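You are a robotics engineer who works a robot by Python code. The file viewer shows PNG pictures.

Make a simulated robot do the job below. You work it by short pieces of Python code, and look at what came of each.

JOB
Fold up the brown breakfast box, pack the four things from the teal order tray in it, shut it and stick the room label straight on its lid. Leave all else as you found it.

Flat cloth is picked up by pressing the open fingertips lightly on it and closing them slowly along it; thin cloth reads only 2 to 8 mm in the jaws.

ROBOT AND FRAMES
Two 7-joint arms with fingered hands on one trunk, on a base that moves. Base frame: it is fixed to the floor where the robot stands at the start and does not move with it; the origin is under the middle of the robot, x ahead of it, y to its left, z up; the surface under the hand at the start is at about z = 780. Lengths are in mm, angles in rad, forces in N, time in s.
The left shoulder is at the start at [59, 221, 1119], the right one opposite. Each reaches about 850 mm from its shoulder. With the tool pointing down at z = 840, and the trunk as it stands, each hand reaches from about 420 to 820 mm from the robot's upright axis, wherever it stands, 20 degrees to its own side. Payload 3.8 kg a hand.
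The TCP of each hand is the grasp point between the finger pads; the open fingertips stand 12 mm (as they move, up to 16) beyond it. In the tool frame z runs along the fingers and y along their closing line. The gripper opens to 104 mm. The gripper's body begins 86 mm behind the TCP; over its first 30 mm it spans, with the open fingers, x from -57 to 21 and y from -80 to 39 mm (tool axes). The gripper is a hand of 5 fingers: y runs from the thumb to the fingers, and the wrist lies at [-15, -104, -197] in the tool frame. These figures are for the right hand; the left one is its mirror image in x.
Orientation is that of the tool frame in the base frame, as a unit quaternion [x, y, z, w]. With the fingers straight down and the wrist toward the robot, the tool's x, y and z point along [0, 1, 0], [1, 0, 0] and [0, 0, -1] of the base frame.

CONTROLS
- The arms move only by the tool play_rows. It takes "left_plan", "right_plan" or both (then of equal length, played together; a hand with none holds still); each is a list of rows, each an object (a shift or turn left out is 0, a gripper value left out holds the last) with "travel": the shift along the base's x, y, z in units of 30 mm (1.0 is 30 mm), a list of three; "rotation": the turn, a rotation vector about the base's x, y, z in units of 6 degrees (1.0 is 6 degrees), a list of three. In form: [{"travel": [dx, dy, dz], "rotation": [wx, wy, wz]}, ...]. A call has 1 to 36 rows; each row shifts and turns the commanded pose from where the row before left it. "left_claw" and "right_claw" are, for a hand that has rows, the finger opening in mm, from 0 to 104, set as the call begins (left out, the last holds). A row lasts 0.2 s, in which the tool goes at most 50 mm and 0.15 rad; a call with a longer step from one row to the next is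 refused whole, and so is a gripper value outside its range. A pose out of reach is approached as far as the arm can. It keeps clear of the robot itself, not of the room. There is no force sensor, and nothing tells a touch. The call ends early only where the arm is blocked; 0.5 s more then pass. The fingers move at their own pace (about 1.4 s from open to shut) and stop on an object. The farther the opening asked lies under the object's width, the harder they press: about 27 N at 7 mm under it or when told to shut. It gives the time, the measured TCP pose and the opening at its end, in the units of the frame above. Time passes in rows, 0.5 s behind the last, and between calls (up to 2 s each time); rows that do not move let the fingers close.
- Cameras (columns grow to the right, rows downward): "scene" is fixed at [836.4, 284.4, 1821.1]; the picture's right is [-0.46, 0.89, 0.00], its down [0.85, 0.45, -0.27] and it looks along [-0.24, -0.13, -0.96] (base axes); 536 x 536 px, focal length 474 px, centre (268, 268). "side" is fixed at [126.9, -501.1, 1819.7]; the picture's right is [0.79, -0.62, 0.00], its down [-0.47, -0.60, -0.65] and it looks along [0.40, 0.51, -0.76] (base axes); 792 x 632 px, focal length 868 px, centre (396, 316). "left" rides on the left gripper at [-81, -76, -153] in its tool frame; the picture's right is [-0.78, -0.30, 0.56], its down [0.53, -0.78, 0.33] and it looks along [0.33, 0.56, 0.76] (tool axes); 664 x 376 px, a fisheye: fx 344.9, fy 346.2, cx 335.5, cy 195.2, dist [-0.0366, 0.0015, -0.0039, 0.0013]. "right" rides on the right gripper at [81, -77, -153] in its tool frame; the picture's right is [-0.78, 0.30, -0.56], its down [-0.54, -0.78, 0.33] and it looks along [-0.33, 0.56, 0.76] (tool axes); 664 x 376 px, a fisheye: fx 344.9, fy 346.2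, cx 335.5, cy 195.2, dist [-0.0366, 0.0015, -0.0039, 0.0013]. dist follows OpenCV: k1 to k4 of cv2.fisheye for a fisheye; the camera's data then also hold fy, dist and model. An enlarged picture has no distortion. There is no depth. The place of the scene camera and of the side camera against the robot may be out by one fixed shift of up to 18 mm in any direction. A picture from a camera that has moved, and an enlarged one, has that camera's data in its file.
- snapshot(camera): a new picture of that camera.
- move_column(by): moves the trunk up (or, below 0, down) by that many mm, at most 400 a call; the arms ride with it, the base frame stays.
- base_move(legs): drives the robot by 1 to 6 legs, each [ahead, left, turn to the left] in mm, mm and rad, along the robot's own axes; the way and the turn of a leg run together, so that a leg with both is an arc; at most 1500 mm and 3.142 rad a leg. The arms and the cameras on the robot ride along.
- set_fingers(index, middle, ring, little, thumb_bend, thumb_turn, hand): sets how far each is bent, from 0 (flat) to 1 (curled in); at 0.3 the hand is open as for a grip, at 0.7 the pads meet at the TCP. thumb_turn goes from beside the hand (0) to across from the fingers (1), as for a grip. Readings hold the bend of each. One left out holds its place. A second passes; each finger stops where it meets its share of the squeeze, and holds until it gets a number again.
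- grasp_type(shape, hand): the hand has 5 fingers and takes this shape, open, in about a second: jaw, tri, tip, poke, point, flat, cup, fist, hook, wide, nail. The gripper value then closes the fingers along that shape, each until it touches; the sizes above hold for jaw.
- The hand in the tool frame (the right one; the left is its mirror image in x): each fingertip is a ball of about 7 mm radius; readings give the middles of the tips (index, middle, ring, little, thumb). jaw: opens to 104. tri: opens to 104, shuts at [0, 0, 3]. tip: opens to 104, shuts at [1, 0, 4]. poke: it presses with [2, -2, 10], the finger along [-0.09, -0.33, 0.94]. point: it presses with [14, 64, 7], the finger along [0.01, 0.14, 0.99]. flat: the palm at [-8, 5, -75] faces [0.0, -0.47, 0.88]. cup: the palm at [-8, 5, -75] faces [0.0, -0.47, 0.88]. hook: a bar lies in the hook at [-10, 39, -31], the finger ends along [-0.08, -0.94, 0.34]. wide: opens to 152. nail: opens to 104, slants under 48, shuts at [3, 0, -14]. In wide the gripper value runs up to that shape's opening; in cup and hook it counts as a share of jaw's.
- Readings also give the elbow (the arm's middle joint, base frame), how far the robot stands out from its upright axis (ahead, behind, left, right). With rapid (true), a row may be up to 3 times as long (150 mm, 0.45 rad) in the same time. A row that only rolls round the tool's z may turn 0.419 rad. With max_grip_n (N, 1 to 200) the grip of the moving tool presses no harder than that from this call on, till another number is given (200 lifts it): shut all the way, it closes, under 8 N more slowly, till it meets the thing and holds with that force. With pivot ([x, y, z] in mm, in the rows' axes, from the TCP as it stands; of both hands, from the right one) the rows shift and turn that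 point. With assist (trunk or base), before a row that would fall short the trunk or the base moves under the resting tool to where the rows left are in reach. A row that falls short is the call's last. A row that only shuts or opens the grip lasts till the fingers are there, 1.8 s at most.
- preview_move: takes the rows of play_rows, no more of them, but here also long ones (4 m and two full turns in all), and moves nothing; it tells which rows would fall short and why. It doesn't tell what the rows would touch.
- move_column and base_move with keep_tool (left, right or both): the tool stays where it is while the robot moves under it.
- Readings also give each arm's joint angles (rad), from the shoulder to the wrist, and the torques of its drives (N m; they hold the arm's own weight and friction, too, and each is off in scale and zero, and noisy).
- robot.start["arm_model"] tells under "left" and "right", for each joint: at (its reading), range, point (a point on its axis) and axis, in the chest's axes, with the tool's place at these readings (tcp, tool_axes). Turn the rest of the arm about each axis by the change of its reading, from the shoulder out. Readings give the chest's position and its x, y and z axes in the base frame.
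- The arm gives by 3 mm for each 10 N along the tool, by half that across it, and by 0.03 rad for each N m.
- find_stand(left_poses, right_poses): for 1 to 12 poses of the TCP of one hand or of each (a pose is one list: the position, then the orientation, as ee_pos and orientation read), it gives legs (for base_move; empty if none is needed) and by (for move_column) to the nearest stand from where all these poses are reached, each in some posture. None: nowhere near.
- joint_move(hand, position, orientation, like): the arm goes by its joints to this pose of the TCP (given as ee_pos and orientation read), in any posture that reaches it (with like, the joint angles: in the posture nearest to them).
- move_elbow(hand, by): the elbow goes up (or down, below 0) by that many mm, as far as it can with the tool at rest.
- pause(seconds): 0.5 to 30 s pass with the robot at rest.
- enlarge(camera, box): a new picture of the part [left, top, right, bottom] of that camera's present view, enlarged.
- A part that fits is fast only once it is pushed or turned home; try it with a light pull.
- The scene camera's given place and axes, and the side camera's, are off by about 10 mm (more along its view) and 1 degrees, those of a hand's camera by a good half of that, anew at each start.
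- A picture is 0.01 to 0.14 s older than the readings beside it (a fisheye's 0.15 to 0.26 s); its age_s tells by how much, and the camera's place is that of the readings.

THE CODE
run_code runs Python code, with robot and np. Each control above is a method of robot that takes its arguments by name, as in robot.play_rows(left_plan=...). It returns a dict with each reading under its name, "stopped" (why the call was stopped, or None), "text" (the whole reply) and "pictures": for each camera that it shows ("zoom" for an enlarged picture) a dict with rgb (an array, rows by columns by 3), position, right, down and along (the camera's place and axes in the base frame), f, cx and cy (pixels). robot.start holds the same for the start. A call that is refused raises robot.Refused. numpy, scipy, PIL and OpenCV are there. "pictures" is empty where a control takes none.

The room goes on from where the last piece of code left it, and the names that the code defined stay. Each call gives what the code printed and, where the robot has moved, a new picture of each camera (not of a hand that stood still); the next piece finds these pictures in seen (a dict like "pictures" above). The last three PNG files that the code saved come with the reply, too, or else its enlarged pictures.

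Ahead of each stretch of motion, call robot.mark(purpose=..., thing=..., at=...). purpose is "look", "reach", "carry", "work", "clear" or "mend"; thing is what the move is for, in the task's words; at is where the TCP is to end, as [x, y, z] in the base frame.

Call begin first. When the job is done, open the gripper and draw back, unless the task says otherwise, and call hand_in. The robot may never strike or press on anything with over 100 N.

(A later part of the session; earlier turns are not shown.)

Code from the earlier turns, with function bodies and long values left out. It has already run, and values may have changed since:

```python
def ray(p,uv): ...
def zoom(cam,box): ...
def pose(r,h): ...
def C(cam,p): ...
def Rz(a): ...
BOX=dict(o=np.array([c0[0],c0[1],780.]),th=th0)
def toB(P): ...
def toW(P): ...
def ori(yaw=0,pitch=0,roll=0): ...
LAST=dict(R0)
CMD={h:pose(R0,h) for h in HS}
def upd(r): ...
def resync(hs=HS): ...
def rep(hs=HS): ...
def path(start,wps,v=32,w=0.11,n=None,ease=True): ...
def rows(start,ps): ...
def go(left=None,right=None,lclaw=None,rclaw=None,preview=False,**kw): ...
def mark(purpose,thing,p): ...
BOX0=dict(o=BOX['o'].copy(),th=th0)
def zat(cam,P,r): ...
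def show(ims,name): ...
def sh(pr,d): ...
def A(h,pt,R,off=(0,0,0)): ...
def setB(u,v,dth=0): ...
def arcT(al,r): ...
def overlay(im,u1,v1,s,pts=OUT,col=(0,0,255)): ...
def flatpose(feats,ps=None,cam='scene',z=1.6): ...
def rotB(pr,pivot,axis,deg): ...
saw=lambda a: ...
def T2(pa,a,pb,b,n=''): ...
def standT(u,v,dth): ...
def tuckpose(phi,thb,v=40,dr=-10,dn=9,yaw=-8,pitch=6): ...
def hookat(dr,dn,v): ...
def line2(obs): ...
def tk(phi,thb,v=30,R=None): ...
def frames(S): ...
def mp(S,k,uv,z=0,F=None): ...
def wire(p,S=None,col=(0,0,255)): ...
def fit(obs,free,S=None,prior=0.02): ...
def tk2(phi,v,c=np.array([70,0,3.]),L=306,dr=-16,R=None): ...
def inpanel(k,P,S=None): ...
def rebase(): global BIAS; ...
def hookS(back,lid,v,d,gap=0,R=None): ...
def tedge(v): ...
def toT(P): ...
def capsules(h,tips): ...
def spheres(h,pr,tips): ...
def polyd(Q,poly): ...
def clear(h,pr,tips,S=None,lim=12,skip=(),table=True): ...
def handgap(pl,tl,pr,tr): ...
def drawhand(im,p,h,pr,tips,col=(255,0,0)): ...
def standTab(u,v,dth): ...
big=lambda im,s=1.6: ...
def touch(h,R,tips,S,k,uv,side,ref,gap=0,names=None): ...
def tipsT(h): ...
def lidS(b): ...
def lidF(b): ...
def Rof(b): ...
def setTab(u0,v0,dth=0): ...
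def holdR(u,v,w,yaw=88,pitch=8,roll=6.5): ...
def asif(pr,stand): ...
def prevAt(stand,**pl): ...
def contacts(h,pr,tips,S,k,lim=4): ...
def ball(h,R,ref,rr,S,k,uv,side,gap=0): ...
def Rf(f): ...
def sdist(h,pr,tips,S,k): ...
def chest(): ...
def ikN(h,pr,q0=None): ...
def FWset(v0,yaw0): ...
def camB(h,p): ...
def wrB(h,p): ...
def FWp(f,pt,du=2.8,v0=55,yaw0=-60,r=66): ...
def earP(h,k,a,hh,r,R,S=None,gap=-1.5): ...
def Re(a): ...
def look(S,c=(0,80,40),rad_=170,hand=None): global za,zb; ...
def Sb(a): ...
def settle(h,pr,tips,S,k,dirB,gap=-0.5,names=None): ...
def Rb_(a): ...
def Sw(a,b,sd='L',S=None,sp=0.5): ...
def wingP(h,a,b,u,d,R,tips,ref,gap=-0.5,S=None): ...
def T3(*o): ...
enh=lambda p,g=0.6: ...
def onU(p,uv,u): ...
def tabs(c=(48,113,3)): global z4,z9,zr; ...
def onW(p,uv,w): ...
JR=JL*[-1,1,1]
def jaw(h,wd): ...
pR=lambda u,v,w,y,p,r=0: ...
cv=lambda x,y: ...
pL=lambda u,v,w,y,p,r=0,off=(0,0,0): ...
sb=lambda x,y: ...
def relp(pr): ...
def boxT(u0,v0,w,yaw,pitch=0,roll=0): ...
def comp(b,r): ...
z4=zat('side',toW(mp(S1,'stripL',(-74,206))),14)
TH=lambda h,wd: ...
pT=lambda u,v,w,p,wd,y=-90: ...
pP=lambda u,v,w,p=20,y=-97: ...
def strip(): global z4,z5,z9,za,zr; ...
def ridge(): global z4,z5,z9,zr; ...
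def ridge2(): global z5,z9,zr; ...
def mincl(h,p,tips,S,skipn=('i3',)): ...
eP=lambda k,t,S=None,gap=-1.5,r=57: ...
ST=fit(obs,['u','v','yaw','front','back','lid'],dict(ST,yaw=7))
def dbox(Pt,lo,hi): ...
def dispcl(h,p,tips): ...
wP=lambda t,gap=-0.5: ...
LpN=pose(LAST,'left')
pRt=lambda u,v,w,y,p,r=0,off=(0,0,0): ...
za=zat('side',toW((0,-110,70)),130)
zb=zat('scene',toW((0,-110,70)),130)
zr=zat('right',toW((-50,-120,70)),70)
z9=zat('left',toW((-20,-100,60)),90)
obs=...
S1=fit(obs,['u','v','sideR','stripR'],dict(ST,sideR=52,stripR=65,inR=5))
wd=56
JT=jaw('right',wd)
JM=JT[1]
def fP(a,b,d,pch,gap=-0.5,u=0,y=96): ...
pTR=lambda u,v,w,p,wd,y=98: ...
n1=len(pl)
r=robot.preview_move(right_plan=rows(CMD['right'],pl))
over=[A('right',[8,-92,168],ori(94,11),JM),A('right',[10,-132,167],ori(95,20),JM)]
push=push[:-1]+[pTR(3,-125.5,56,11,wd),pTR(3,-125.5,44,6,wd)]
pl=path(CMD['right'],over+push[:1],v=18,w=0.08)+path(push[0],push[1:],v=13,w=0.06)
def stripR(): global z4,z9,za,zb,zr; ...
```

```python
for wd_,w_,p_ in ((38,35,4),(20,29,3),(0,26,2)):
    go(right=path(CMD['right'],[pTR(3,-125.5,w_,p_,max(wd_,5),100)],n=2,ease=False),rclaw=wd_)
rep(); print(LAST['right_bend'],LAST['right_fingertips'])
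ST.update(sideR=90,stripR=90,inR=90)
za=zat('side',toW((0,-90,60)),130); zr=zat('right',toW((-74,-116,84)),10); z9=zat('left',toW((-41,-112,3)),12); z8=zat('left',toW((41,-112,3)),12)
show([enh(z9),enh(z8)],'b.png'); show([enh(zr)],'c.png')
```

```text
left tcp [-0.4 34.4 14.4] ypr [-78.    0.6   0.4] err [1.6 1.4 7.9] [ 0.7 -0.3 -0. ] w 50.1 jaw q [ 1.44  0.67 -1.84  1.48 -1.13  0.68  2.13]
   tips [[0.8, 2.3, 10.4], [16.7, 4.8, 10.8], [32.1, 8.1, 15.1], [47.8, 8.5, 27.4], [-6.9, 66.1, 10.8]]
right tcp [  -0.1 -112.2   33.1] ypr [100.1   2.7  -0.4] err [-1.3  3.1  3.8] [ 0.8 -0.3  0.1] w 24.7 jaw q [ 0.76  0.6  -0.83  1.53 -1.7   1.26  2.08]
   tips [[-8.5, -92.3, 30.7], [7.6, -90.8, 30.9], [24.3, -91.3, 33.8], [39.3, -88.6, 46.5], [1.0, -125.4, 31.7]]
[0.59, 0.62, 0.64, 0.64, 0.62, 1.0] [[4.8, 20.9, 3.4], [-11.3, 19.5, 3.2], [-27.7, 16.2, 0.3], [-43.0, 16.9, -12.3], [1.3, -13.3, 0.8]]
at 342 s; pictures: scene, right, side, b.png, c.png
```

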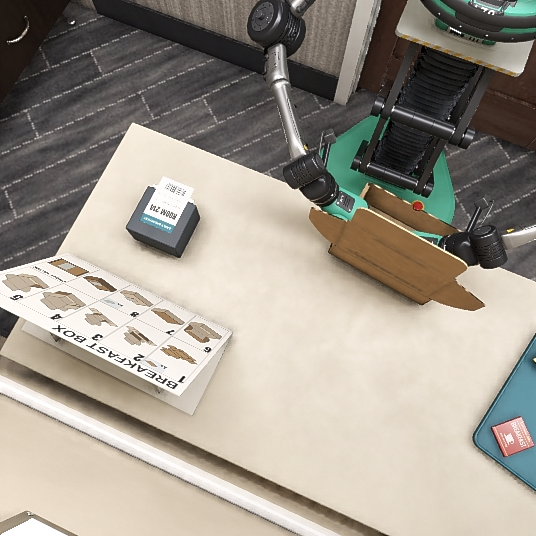

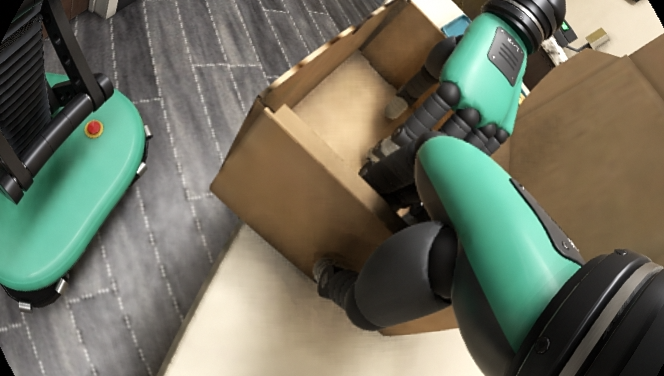

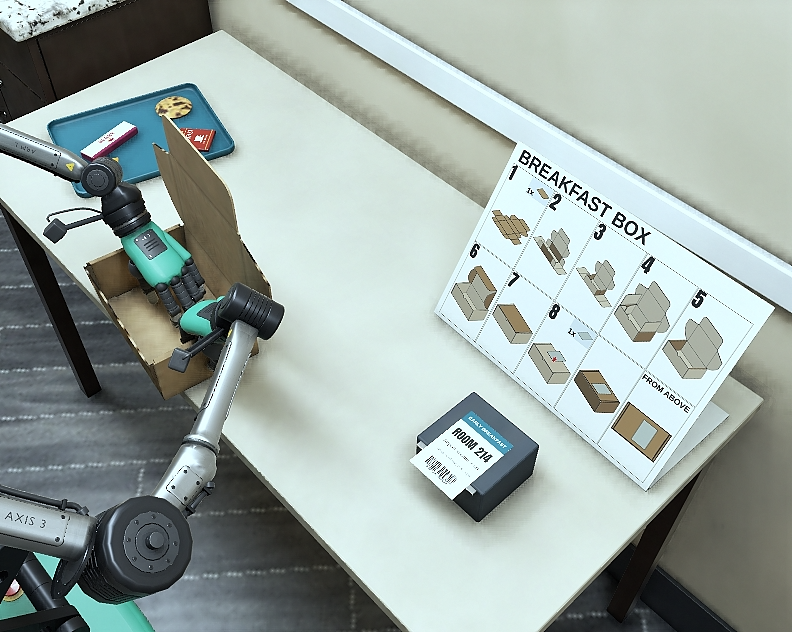

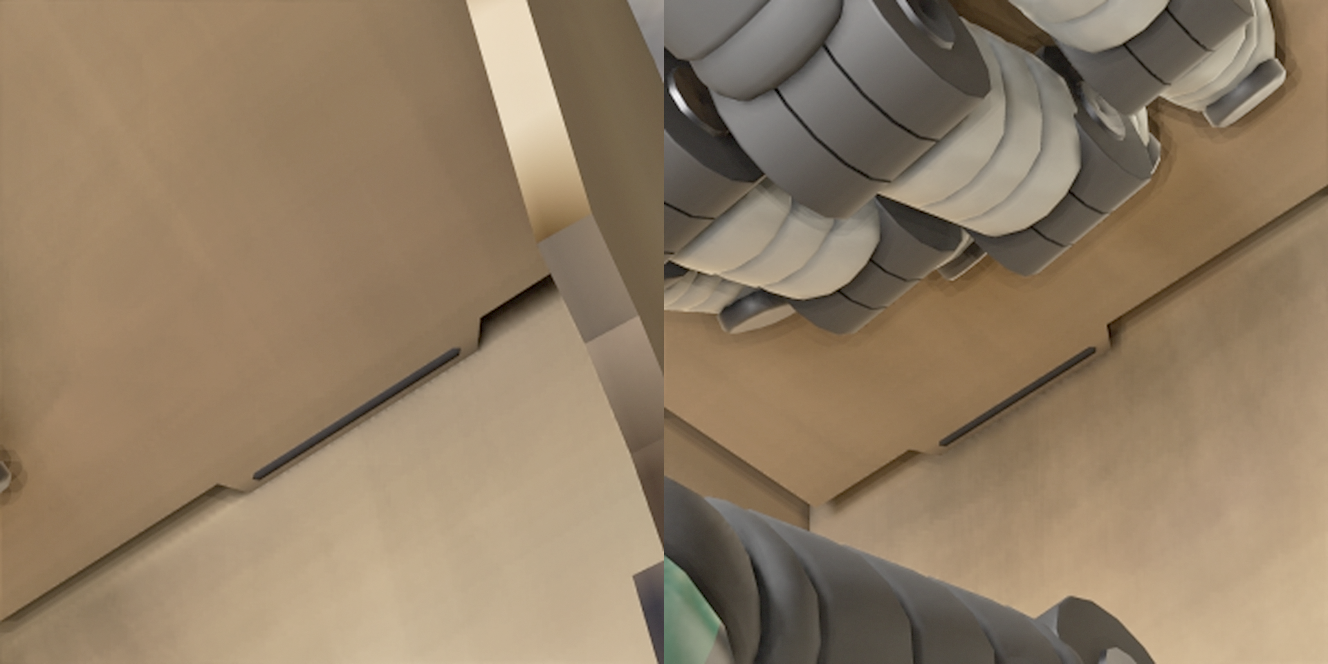

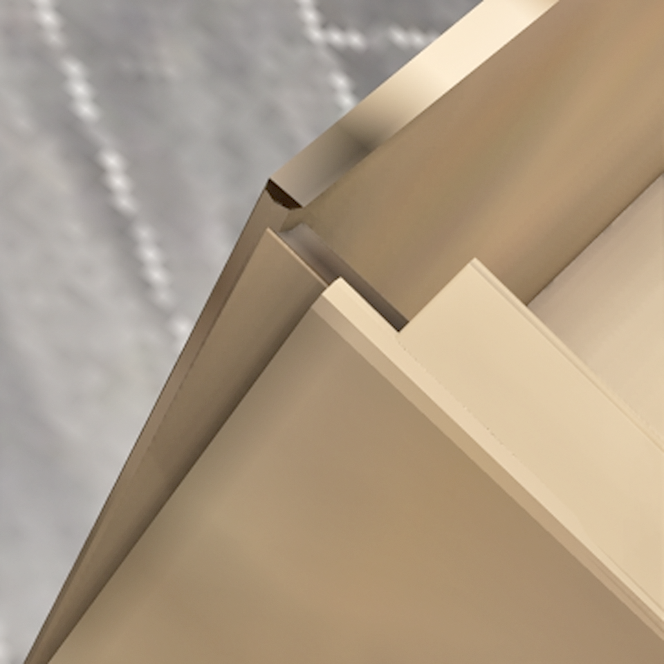

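```python
c=CMD['right']
go(right=[sh(c,[0,1,3]),sh(c,[0,1,6]),sh(c,[0,1,8]),sh(c,[0,1,8])])
rep(); print(LAST['right_bend'],LAST['right_fingertips'])
def tabsR():
    global zr,z9,z8
    zr=zat('right',toW((-74,-116,84)),10); z9=zat('left',toW((-41,-110,3)),12); z8=zat('left',toW((41,-110,3)),12)
    show([enh(z9),enh(z8)],'b.png'); show([enh(zr)],'c.png')
tabsR()
```

```text
left tcp [ 0.4 32.3 15.2] ypr [-78.    0.6   0.3] err [ 2.4 -0.7  8.7] [ 0.6 -0.2 -0. ] w 51.6 jaw q [ 1.44  0.67 -1.84  1.48 -1.13  0.68  2.13]
   tips [[1.6, 0.2, 11.2], [17.5, 2.6, 11.6], [32.9, 6.0, 15.9], [48.6, 6.4, 28.1], [-7.6, 65.7, 11.4]]
right tcp [   2.3 -115.7   33. ] ypr [100.    1.8   0. ] err [ 1.1 -1.5 -4.3] [-0.2 -0.   0. ] w 13.3 jaw q [ 0.76  0.6  -0.83  1.53 -1.7   1.27  2.09]
   tips [[-5.7, -103.6, 31.3], [11.1, -102.8, 30.8], [26.9, -102.9, 34.5], [42.8, -96.2, 45.4], [3.2, -123.7, 31.9]]
[0.67, 0.69, 0.7, 0.68, 0.67, 1.0] [[5.8, 13.3, 2.1], [-10.9, 11.1, 2.6], [-26.4, 8.4, -1.2], [-43.3, 12.6, -12.0], [0.5, -8.0, 0.8]]
at 343 s; pictures: scene, side, b.png, c.png
```

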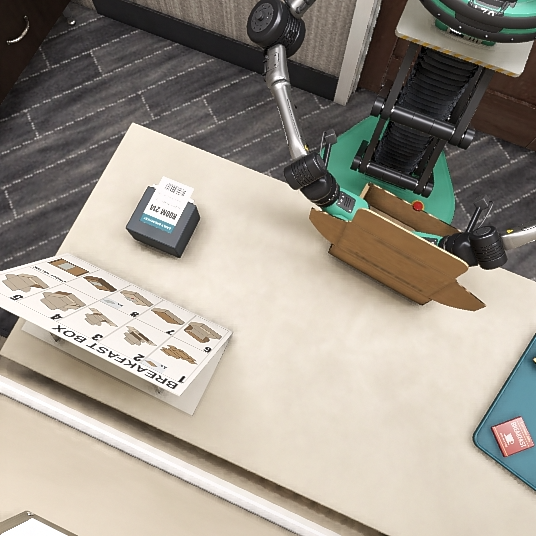

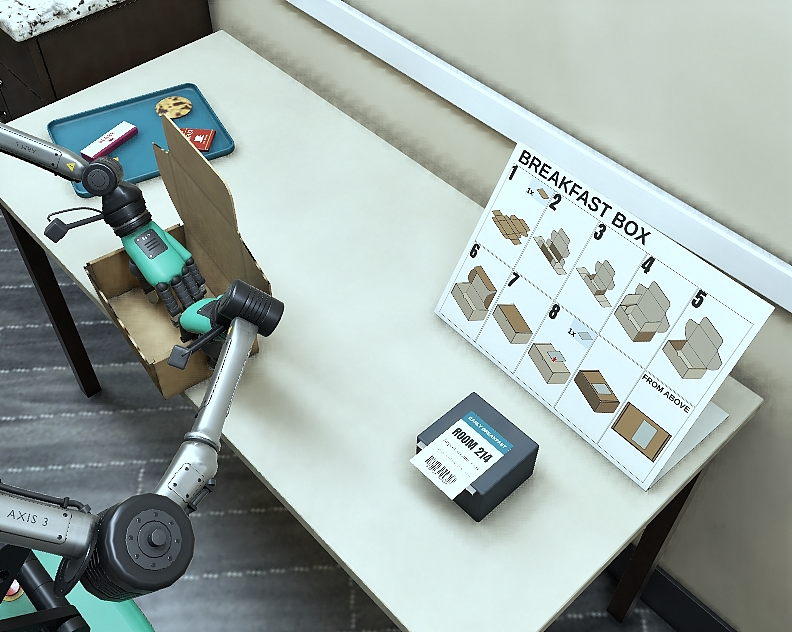

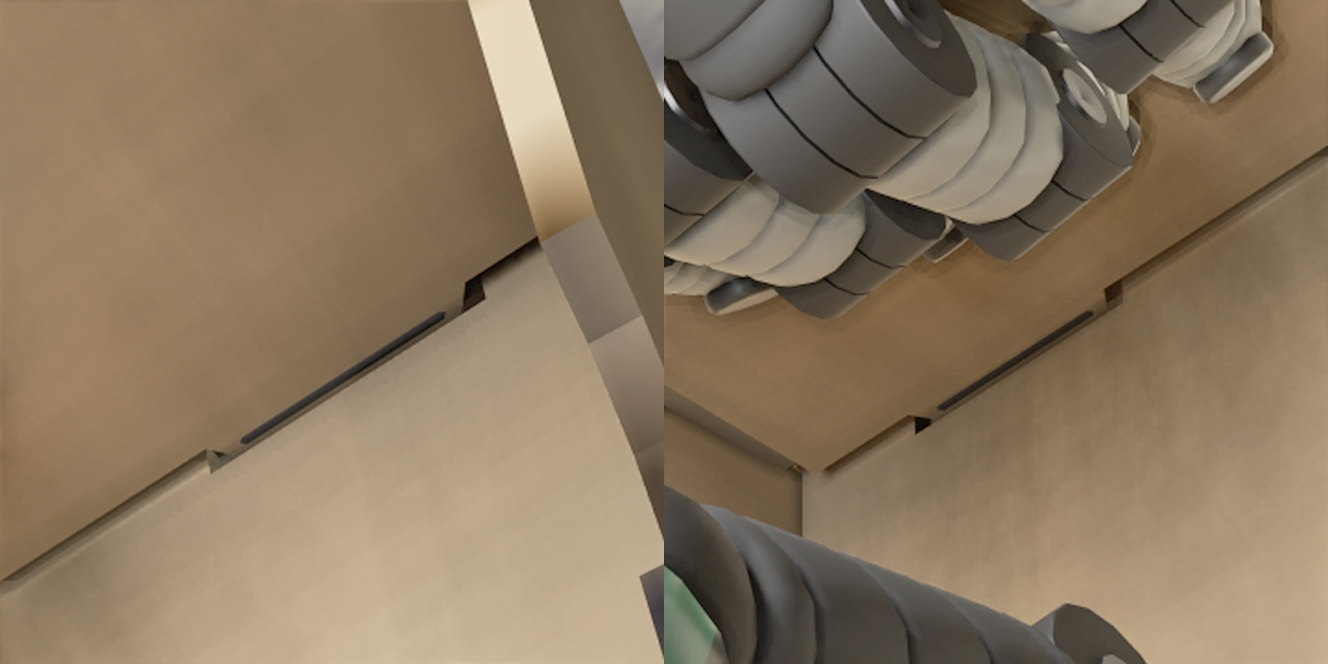

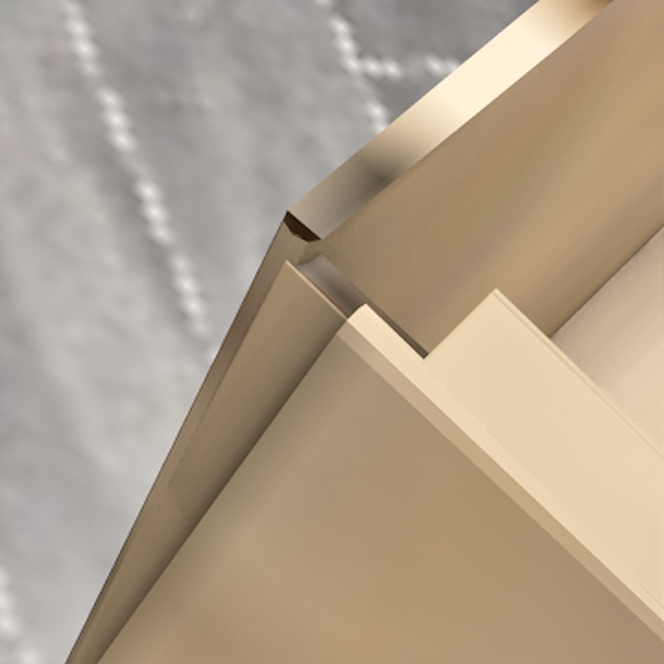

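```python
def TW(p): return np.asarray(p,float)@Rz(BOX0['th']).T+BOX0['o']
t1=zat('side',TW((60,440,10)),170); t2=zat('scene',TW((60,400,10)),170)
show([t1],'a.png'); show([big(t2['rgb'],1.4)],'b.png')
k1=zat('right',toW(mp(ST,'lid',(311,-108))),25); k2=zat('scene',toW(mp(ST,'lid',(311,-108))),20)
show([enh(k1),enh(k2)],'c.png')
```

```text
Traceback (most recent call last):
  File "code196", line 4, in <module>
    k1=zat('right',toW(mp(ST,'lid',(311,-108))),25); k2=zat('scene',toW(mp(ST,'lid',(311,-108))),20)
  File "code22", line 7, in zat
    return C(cam,zoom(cam,b))
                 ~~~~^^^^^^^
  File "code5", line 2, in zoom
    def zoom(cam,box): return robot.enlarge(camera=cam,box=[int(b) for b in box])['pictures']['zoom']
                              ~~~~~~~~~~~~~^^^^^^^^^^^^^^^^^^^^^^^^^^^^^^^^^^^^^^
Refused: 683 is not a number from 0 to 664
at 343 s; pictures: a.png, b.png
```

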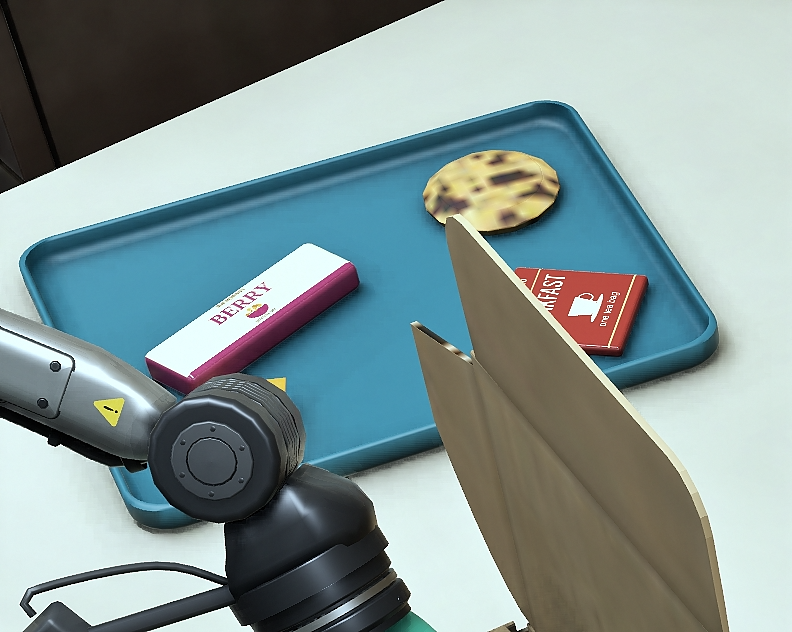

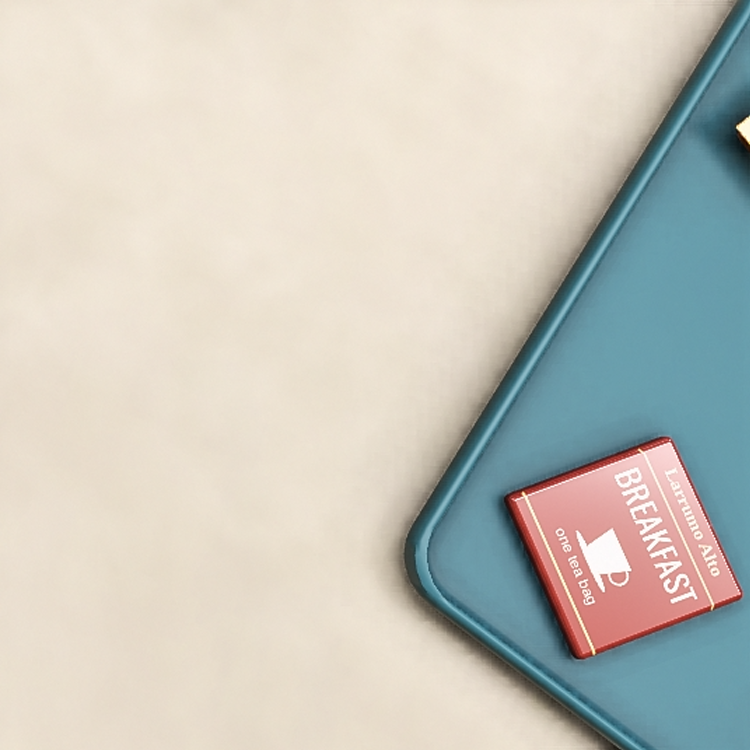

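```python
k1=zat('side',toW(mp(ST,'lid',(311,-108))),40); k2=zat('scene',toW(mp(ST,'lid',(311,-108))),40); k3=zat('left',toW(mp(ST,'lid',(300,-108))),60)
show([enh(k1),enh(k2)],'c.png'); show([enh(k3)],'b.png')
c1=zoom('side',[440,255,620,400]); show([c1],'a.png')
```

```text
at 343 s; pictures: c.png, b.png, a.png
```

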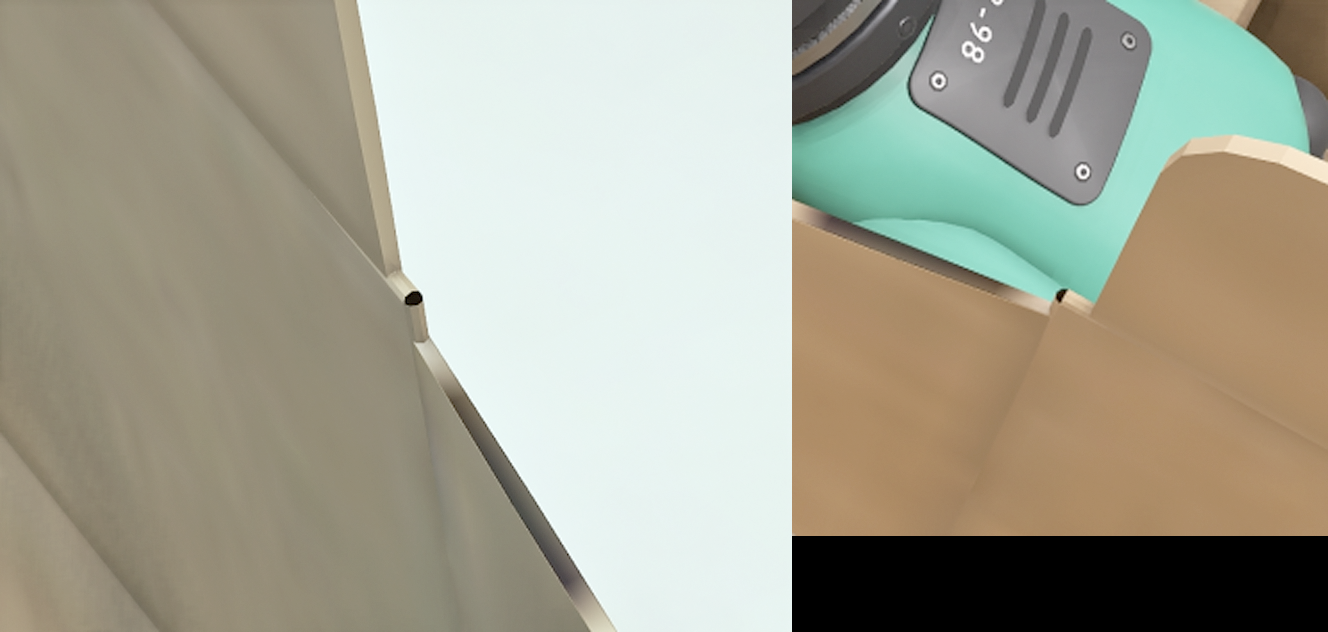

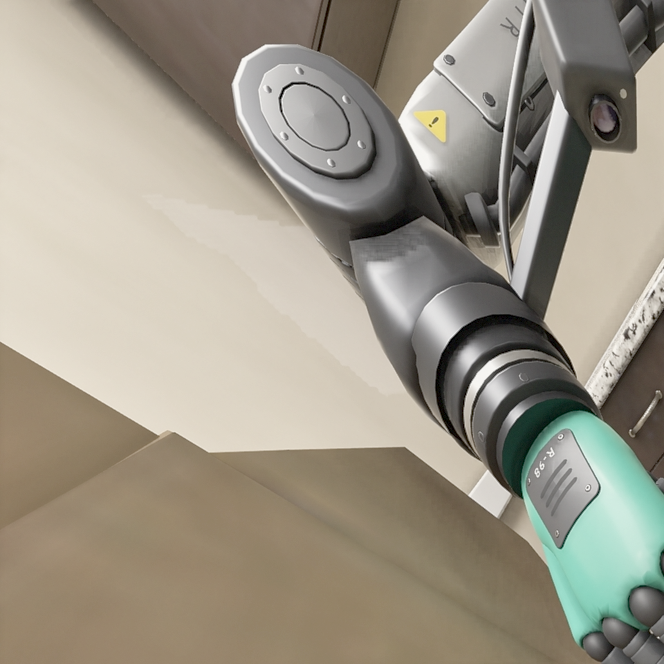

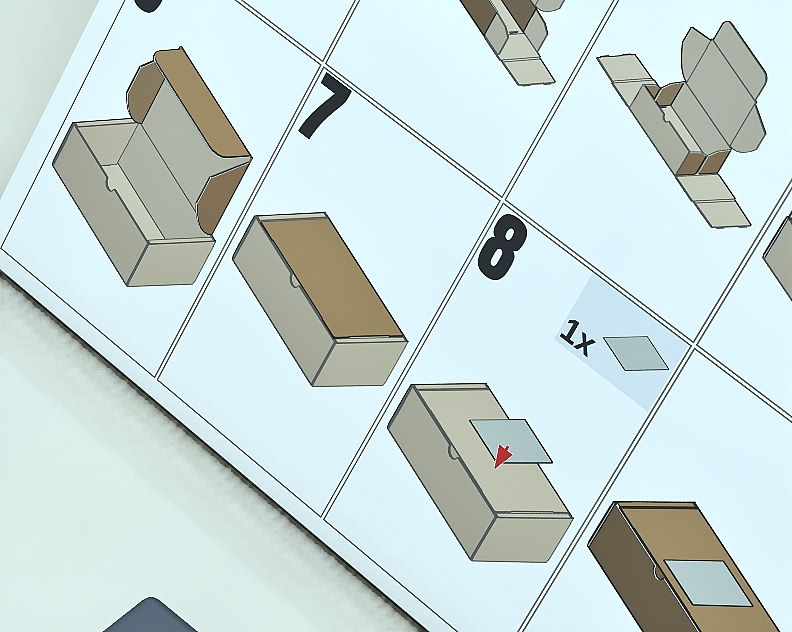

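```python
s1=C('scene',zoom('scene',[290,0,490,240])); s2=C('right',zoom('right',[0,0,230,376])); s3=C('left',zoom('left',[440,0,664,330]))
show([big(s1['rgb'],1.4)],'a.png'); show([enh(s2),enh(s3)],'b.png')
print(toT(LAST['chest position']),LAST['robot x, y, heading'],LAST['stands out'],robot.start['stands out'],LAST['trunk travel left (down, up)'])
```

```text
[-637.39  -11.    415.9 ] [-49.8, 304.5, 0.078] [549.0, 366.0, 453.0, 449.0] [665.0, 317.0, 517.0, 412.0] [-267.0, 190.0]
at 343 s; pictures: a.png, b.png
```

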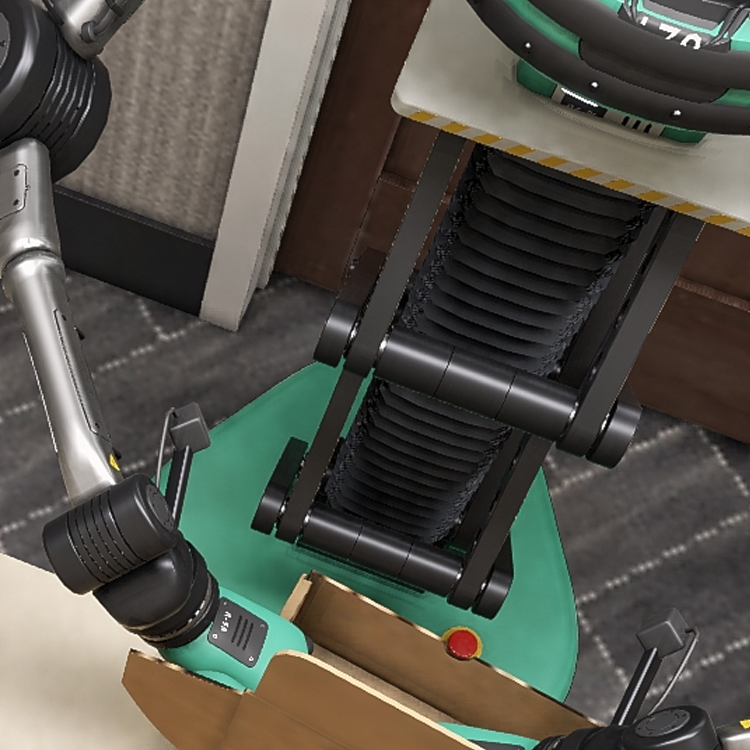

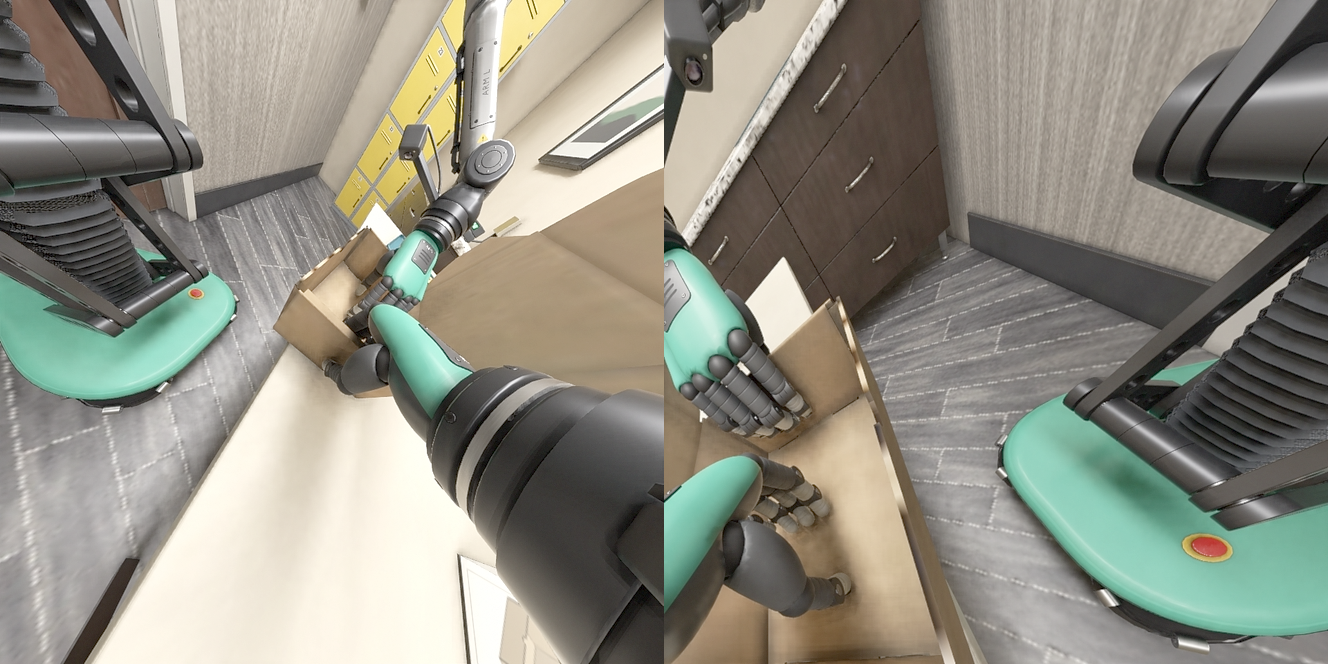

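```python
def T3T(*o):
    X,e=T3(*o); return toT(toW(X)).round(1),e
print('roller left end',T3T((s1,(622/1.4,436/1.4)),(s2,(190,148))))
print('lower roller left end',T3T((s1,(492/1.4,595/1.4)),(s2,(200,272))))
def onV0(p,uv,v):
    o,d=ray(p,uv); a=toT(o); b=toT(o+d*1000); t=(v-a[1])/(b[1]-a[1]); return (a+(b-a)*t).round(0)
print('roller mid',onV0(s1,(482/1.4,383/1.4),-11),'platform front mid',onV0(s1,(590/1.4,183/1.4),-11))
def onW0(p,uv,w):
    o,d=ray(p,uv); a=toT(o); b=toT(o+d*1000); t=(w-a[2])/(b[2]-a[2]); return (a+(b-a)*t).round(1)
for w_ in (100,200,250): print(w_,onW0(s1,(590/1.4,183/1.4),w_),onW0(s1,(395/1.4,112/1.4),w_))
# table legs
full=C('side',robot.snapshot(camera='side')['pictures']['side']); print('left leg foot',onW0(full,(90,392),-780),'table corner',onW0(full,(0,205),0),onW0(full,(222,31),0))
for nm,uv,w_ in [('bar a',(146,353),21),('bar b',(306,243),21),('bar c',(352,264),21),('bar d',(190,379),21),('cookie',(491,188),12),('tray1',(555,103),15),('tray2',(716,335),15),('tray3',(140,515),15),('tray4',(24,252),15)]: print(nm,onW0(t1,uv,w_))
print(T3T((t1,(648,277)),(t2,(578/1.4,657/1.4))),T3T((t1,(620,349)),(t2,(507/1.4,494/1.4))))
```

```text
roller left end (array([-509.7,  114.2,  -18.5]), 2.9)
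lower roller left end (array([-512.2,  111.2, -328. ]), 1.7)
roller mid [-468.  -11.   44.] platform front mid [-505.  -11.  224.]
100 [-620.8    4.2  100. ] [-622.2 -150.6  100. ]
200 [-527.8   -8.   200. ] [-529.  -146.5  200. ]
250 [-481.3  -14.2  250. ] [-482.5 -144.4  250. ]
left leg foot [-173.5  640.4 -780. ] table corner [-227.1  472.7    0. ] [398.8 680.4   0. ]
bar a [-54.3 485.5  21. ]
bar b [ 52.3 510.9  21. ]
bar c [ 60.3 479.8  21. ]
bar d [-48.6 452.9  21. ]
cookie [155.4 499.3  12. ]
tray1 [222.6 537.8  15. ]
tray2 [168.  314.5  15. ]
tray3 [-115.6  386.2   15. ]
tray4 [-56.  609.2  15. ]
(array([175.2, 387.3,   7. ]), 1.1) (array([129.4, 345.8,   8.5]), 0.7)
at 343 s; pictures: none, as the robot has not moved
```

```python
print('counter',onW0(full,(27,40),120),onW0(full,(27,40),60),onW0(full,(125,0),120))
def pTab(h,u,v,w,y,p,r=0,off=(0,0,0)):
    R=Rz(BOX0['th'])@ori(y,p,r); return TW((u,v,w))-R@np.array(off,float),R
c=CMD['right']; seat=sh(c,[1,-1,-7])
RbW=Rz(BOX['th']); tbW=toW((0.5,0.5,0)); mR=pose(LAST,'right'); relR=relp((mR[0],c[1]))
plL=path(CMD['left'],[pL(-2,34,60,-76,1),pL(-8,52,108,-66,1),pTab('left',-185,160,135,-45,0),pTab('left',-205,235,150,-20,0)],v=32,w=0.11)
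n0=6
bp=path((tbW,RbW),[boxT(-147,-11,2,0)],n=8)
plR=[sh(c,[0.5,-0.5,-4]),seat]+[seat]*(n0-2)+[comp(b,relR) for b in bp]
for i,p in enumerate(plL): print(i,toB(p[0]).round(0),clear('left',p,tipsT('left'),lim=10))
n=max(len(plL),len(plR)); r=robot.preview_move(left_plan=rows(CMD['left'],plL+[plL[-1]]*(n-len(plL))),right_plan=rows(CMD['right'],plR+[plR[-1]]*(n-len(plR)))); print(r['text'][:200])
```

```text
counter [ -3.5 726.8 120. ] [ 29.8 829.4  60. ] [215.2 731.8 120. ]
0 [-2. 33. 11.] {'bot:t3': -2, 'bot:i3': -1, 'bot:m3': -1, 'table:t3': -1, 'table:i3': 0, 'table:m3': 1, 'bot:r3': 3, 'table:r3': 5}
1 [-2. 33. 25.] {}
2 [-2. 34. 48.] {}
3 [-3. 37. 78.] {}
4 [ -7.  50. 106.] {}
5 [-13.  63. 115.] {}
6 [-21.  78. 122.] {}
7 [-30.  95. 127.] {}
8 [-39. 113. 131.] {}
9 [-47. 130. 135.] {}
10 [-55. 146. 139.] {}
11 [-62. 163. 143.] {}
12 [-68. 179. 146.] {}
13 [-73. 192. 148.] {}
14 [-76. 200. 150.] {}
15 [-77. 203. 150.] {}
every row is in reach
left fingertips at the last pose, as now bent (base frame): [[391.0, 568.0, 925.0], [396.0, 585.0, 925.0], [400.0, 600.0, 929.0], [407.0, 614.0, 941.0], [329.0, 591.0, 926.0]]
ri
at 343 s; pictures: scene, side
```

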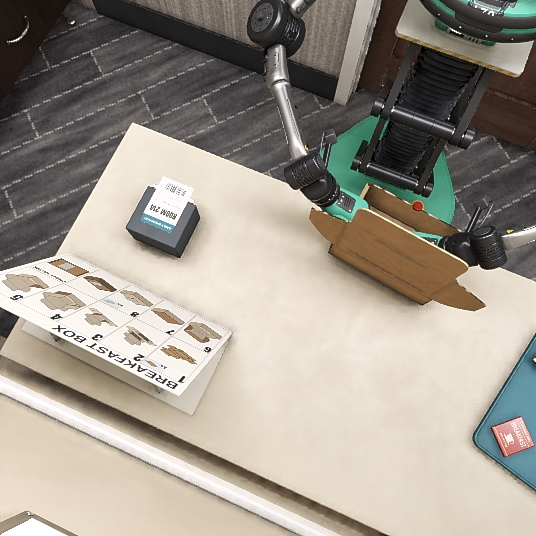

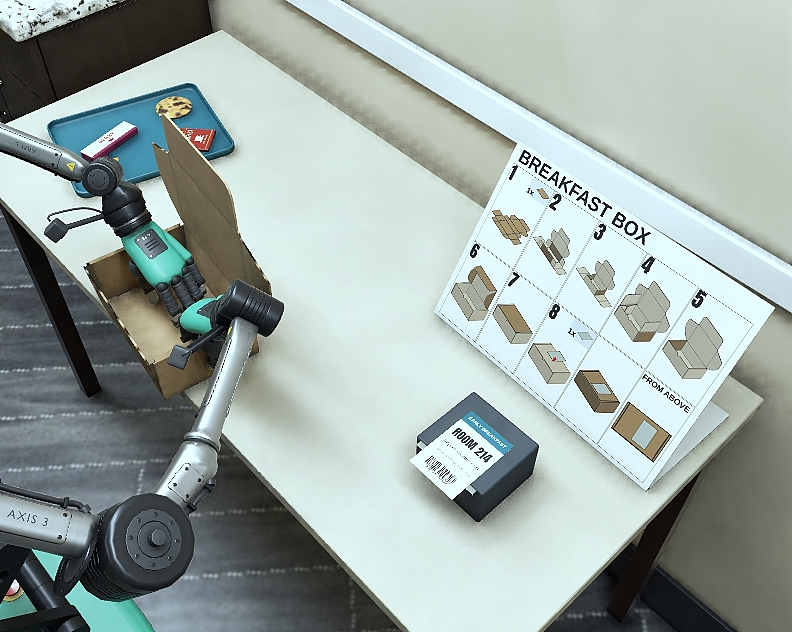

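```python
mark('carry','brown breakfast box',plR[-1][0])
go(left=plL,right=plR); rep()
g=TW((-510,105,0)); x,y,t=LAST['robot x, y, heading']; d=Rz(-t)@np.array([g[0]-x,g[1]-y,0]); print(d)
mark('carry','brown breakfast box',CMD['right'][0]+np.array([g[0]-x,g[1]-y,0]))
r=upd(robot.base_move(legs=[[float(d[0]),float(d[1]),0.0]])); resync(); print(LAST['robot x, y, heading'],toT(np.r_[LAST['robot x, y, heading'][:2],780]))
setTab(-20,105,0); ST.update(efR=90,ebR=90); rep()
zb=zat('scene',toW((0,0,60)),230); za=zat('side',toW((0,0,80)),230)
show([wire(za)],'a.png'); show([big(wire(zb),1.6)],'b.png')
```

```text
left tcp [-78.8 202.9 149. ] ypr [-12.8  -0.1   0.1] err [-1.5  0.2 -1. ] [ 0.1  0.1 -0.1] w 49.9 jaw q [ 0.15  0.36  0.13  2.28 -2.55  1.69  3.01]
   tips [[-48.7, 190.0, 145.3], [-44.7, 206.1, 145.0], [-41.2, 221.5, 149.2], [-34.8, 235.9, 161.3], [-110.1, 210.2, 145.2]]
right tcp [  28.7 -149.1   33.6] ypr [107.1   2.3  -0.2] err [ 0.6 -0.1 -1.4] [ 0.3 -0.1 -0.2] w 9.2 jaw q [ 0.83  0.59 -0.82  1.36 -1.61  1.39  1.85]
   tips [[22.2, -138.3, 31.1], [35.1, -137.2, 32.4], [52.0, -133.5, 36.5], [67.6, -128.1, 46.0], [30.3, -156.1, 32.3]]
[126.98 115.32   0.  ]
[71.6, 427.9, 0.076] [-506.32  103.26    0.  ]
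left tcp [-56.4 246.9 148.7] ypr [-20.1  -0.2  -0. ] err [0. 0. 0.] [0. 0. 0.] w 49.9 jaw q [ 0.15  0.36  0.13  2.27 -2.55  1.69  3.01]
   tips [[-28.2, 230.2, 145.0], [-22.3, 245.6, 144.6], [-16.8, 260.5, 148.8], [-8.7, 274.0, 160.9], [-86.6, 258.0, 144.9]]
right tcp [   3.4 -116.5   33.6] ypr [99.6  2.1 -0.1] err [0. 0. 0.] [0. 0. 0.] w 8.7 jaw q [ 0.83  0.59 -0.82  1.37 -1.61  1.39  1.86]
   tips [[-3.5, -107.0, 31.5], [12.3, -105.7, 32.3], [28.6, -104.0, 36.5], [44.7, -100.7, 45.9], [4.5, -123.8, 31.5]]
at 351 s; pictures: scene, right, left, side, a.png, b.png
```

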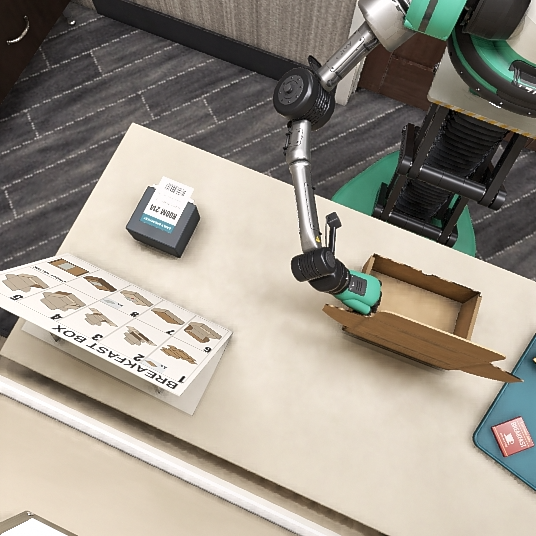

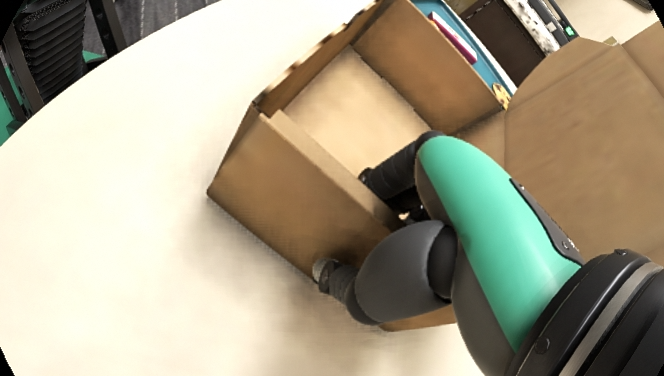

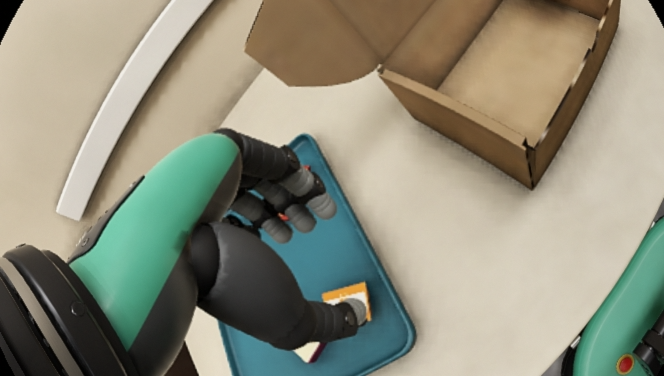

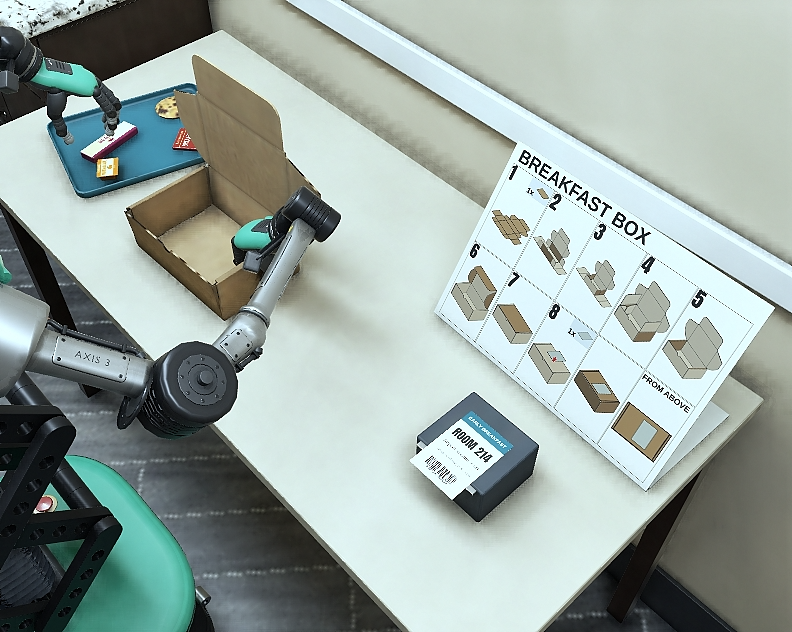

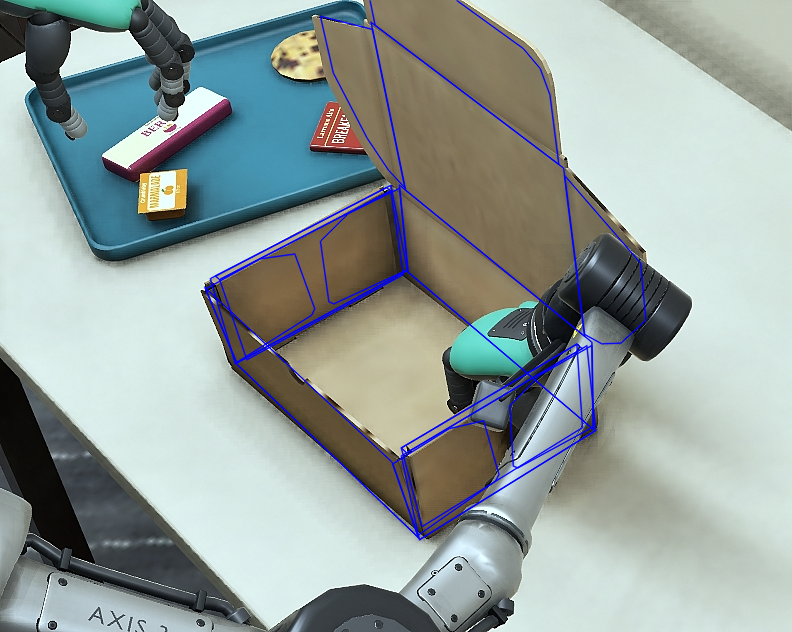

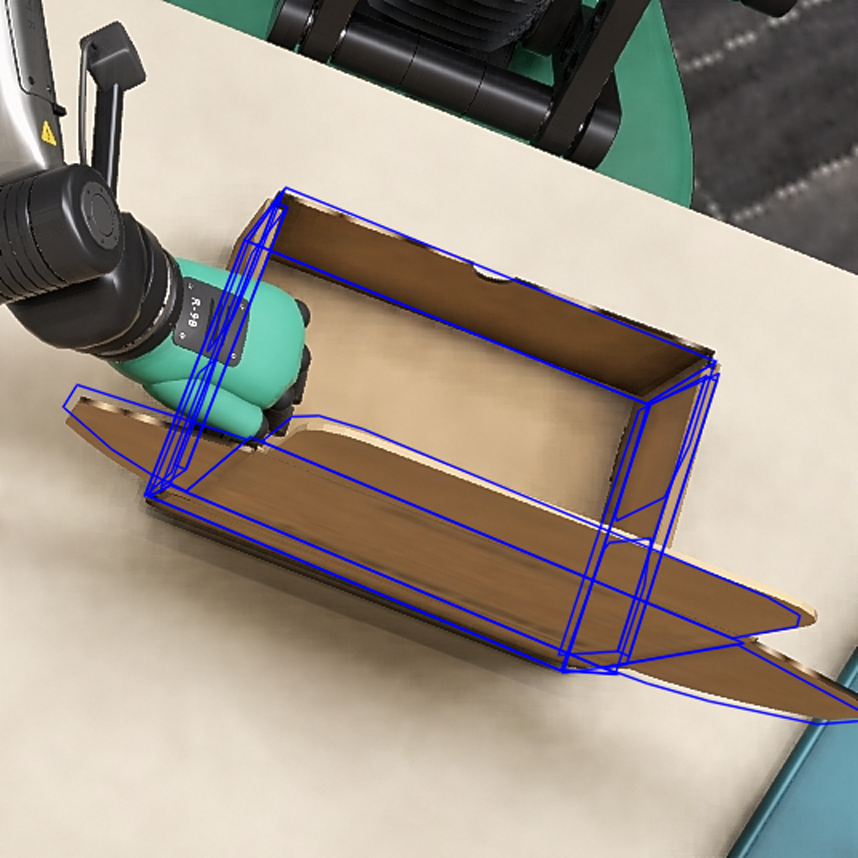

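```python
setB(1,-1,0)
t1=zat('side',TW((-15,450,12)),70); t3=zat('left',TW((-30,430,12)),75); t2=zat('scene',TW((-40,400,10)),50)
show([t1],'a.png'); show([enh(t3,0.8),t2],'b.png'); print(toT(t3['position']),toT(t1['position']))
```

```text
[-179.65  303.04  298.71] [-512.73 -843.94 1038.3 ]
at 351 s; pictures: a.png, b.png
```

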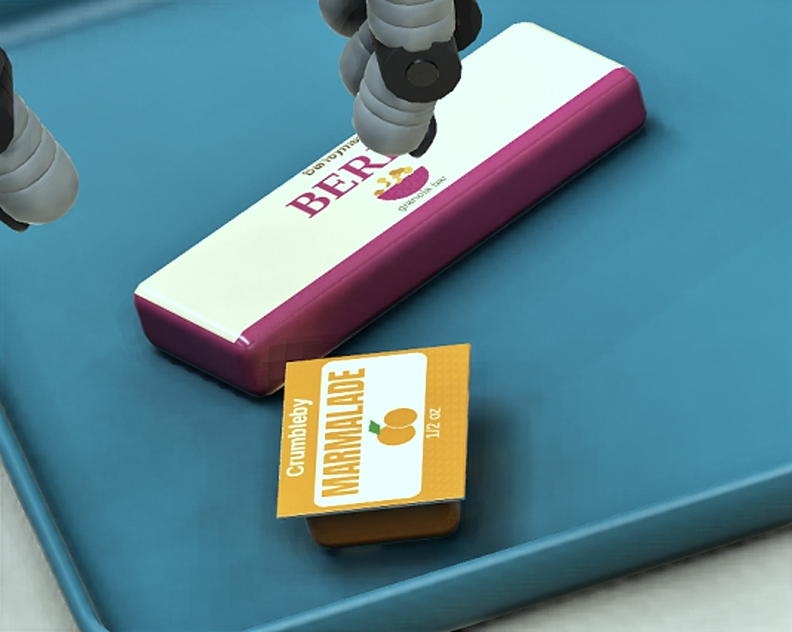

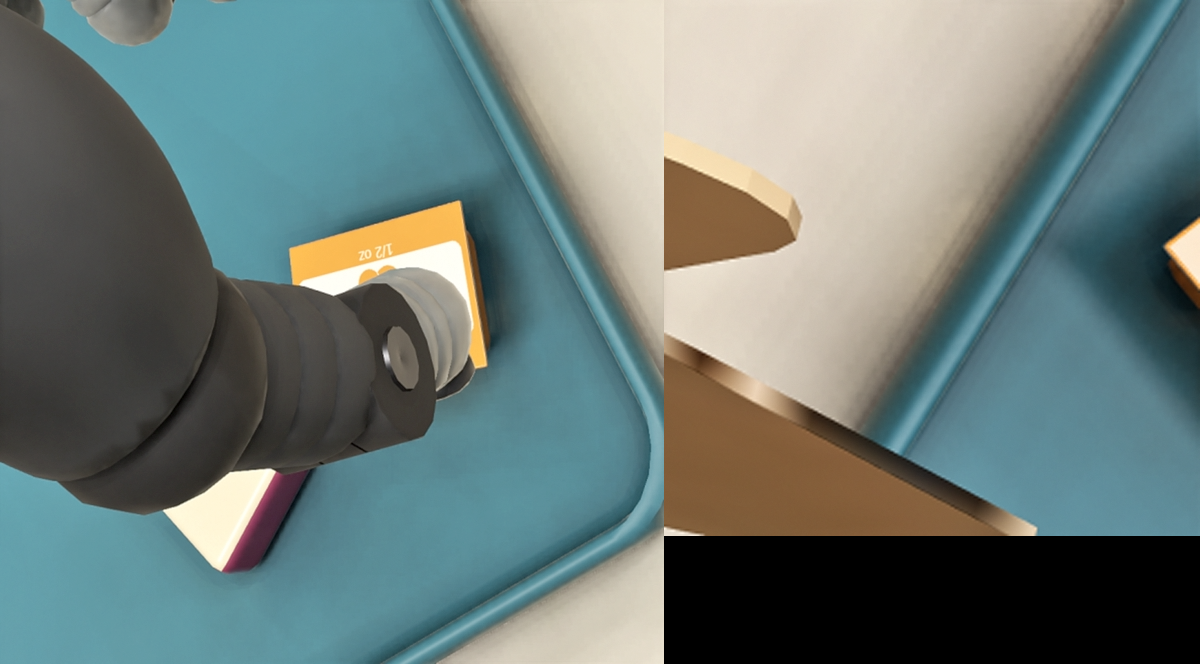

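```python
cA=T3T((t1,(465,499)),(t3,(461,201)),(t2,(1163-664,246))); cB=T3T((t1,(470,344)),(t3,(289,248))); cC=T3T((t1,(277,516)),(t3,(486,366))); print(cA,cB,cC)
wc=np.mean([cA[0][2],cB[0][2],cC[0][2]]); CU=np.array([onW0(t1,uv,wc) for uv in ((465,499),(470,344),(286,361),(277,516))]); print(CU,CU.mean(0),[np.linalg.norm(CU[i]-CU[(i+1)%4]).round(1) for i in range(4)],np.degrees(np.arctan2(*(CU[0]-CU[3])[[1,0]])))
print('cup bottom edge',[onW0(t1,uv,w_) for w_ in (1,3,5) for uv in ((320,545),(450,533))])
bA=T3T((t1,(240,337)),(t3,(222,569))); print('bar corner',bA)
for w_ in (16,19,22):
    BR=np.array([onW0(t1,uv,w_) for uv in ((250,342),(634,74),(524,20),(135,292))]); print(w_,BR.mean(0),[np.linalg.norm(BR[i]-BR[(i+1)%4]).round(1) for i in range(4)],np.degrees(np.arctan2(*(BR[1]-BR[0])[[1,0]])).round(1),BR[0])
print('bar bottom',[onW0(t1,uv,3) for uv in ((264,396),(646,122),(146,342))])
```

```text
(array([-37.8, 385.5,  16.9]), 1.0) (array([-11.6, 425.9,  18.2]), 0.3) (array([-68.9, 404.6,  17.8]), 0.5)
[[-38.5 383.8  17.6]
 [-11.6 426.4  17.6]
 [-42.6 446.9  17.6]
 [-69.3 404.6  17.6]] [-40.5  415.42  17.6 ] [np.float64(50.4), np.float64(37.2), np.float64(50.0), np.float64(37.2)] -34.03212781733834
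cup bottom edge [array([-60.3, 410.9,   1. ]), array([-38.7, 396.5,   1. ]), array([-61.2, 408.5,   3. ]), array([-39.6, 394.1,   3. ]), array([-62.1, 406.1,   5. ]), array([-40.5, 391.7,   5. ])]
bar corner (array([-28.1, 518. , -29.1]), 3.5)
16 [  5.5  487.77  16.  ] [np.float64(110.4), np.float64(33.2), np.float64(112.8), np.float64(31.9)] 13.2 [-44.1 459.4  16. ]
19 [  4.02 483.85  19.  ] [np.float64(110.2), np.float64(33.1), np.float64(112.5), np.float64(31.9)] 13.3 [-45.5 455.5  19. ]
22 [  2.47 479.95  22.  ] [np.float64(109.9), np.float64(33.0), np.float64(112.2), np.float64(31.8)] 13.3 [-46.9 451.7  22. ]
bar bottom [array([-45.1, 458.3,   3. ]), array([ 63.6, 485.2,   3. ]), array([-54.3, 490.5,   3. ])]
at 351 s; pictures: none, as the robot has not moved
```

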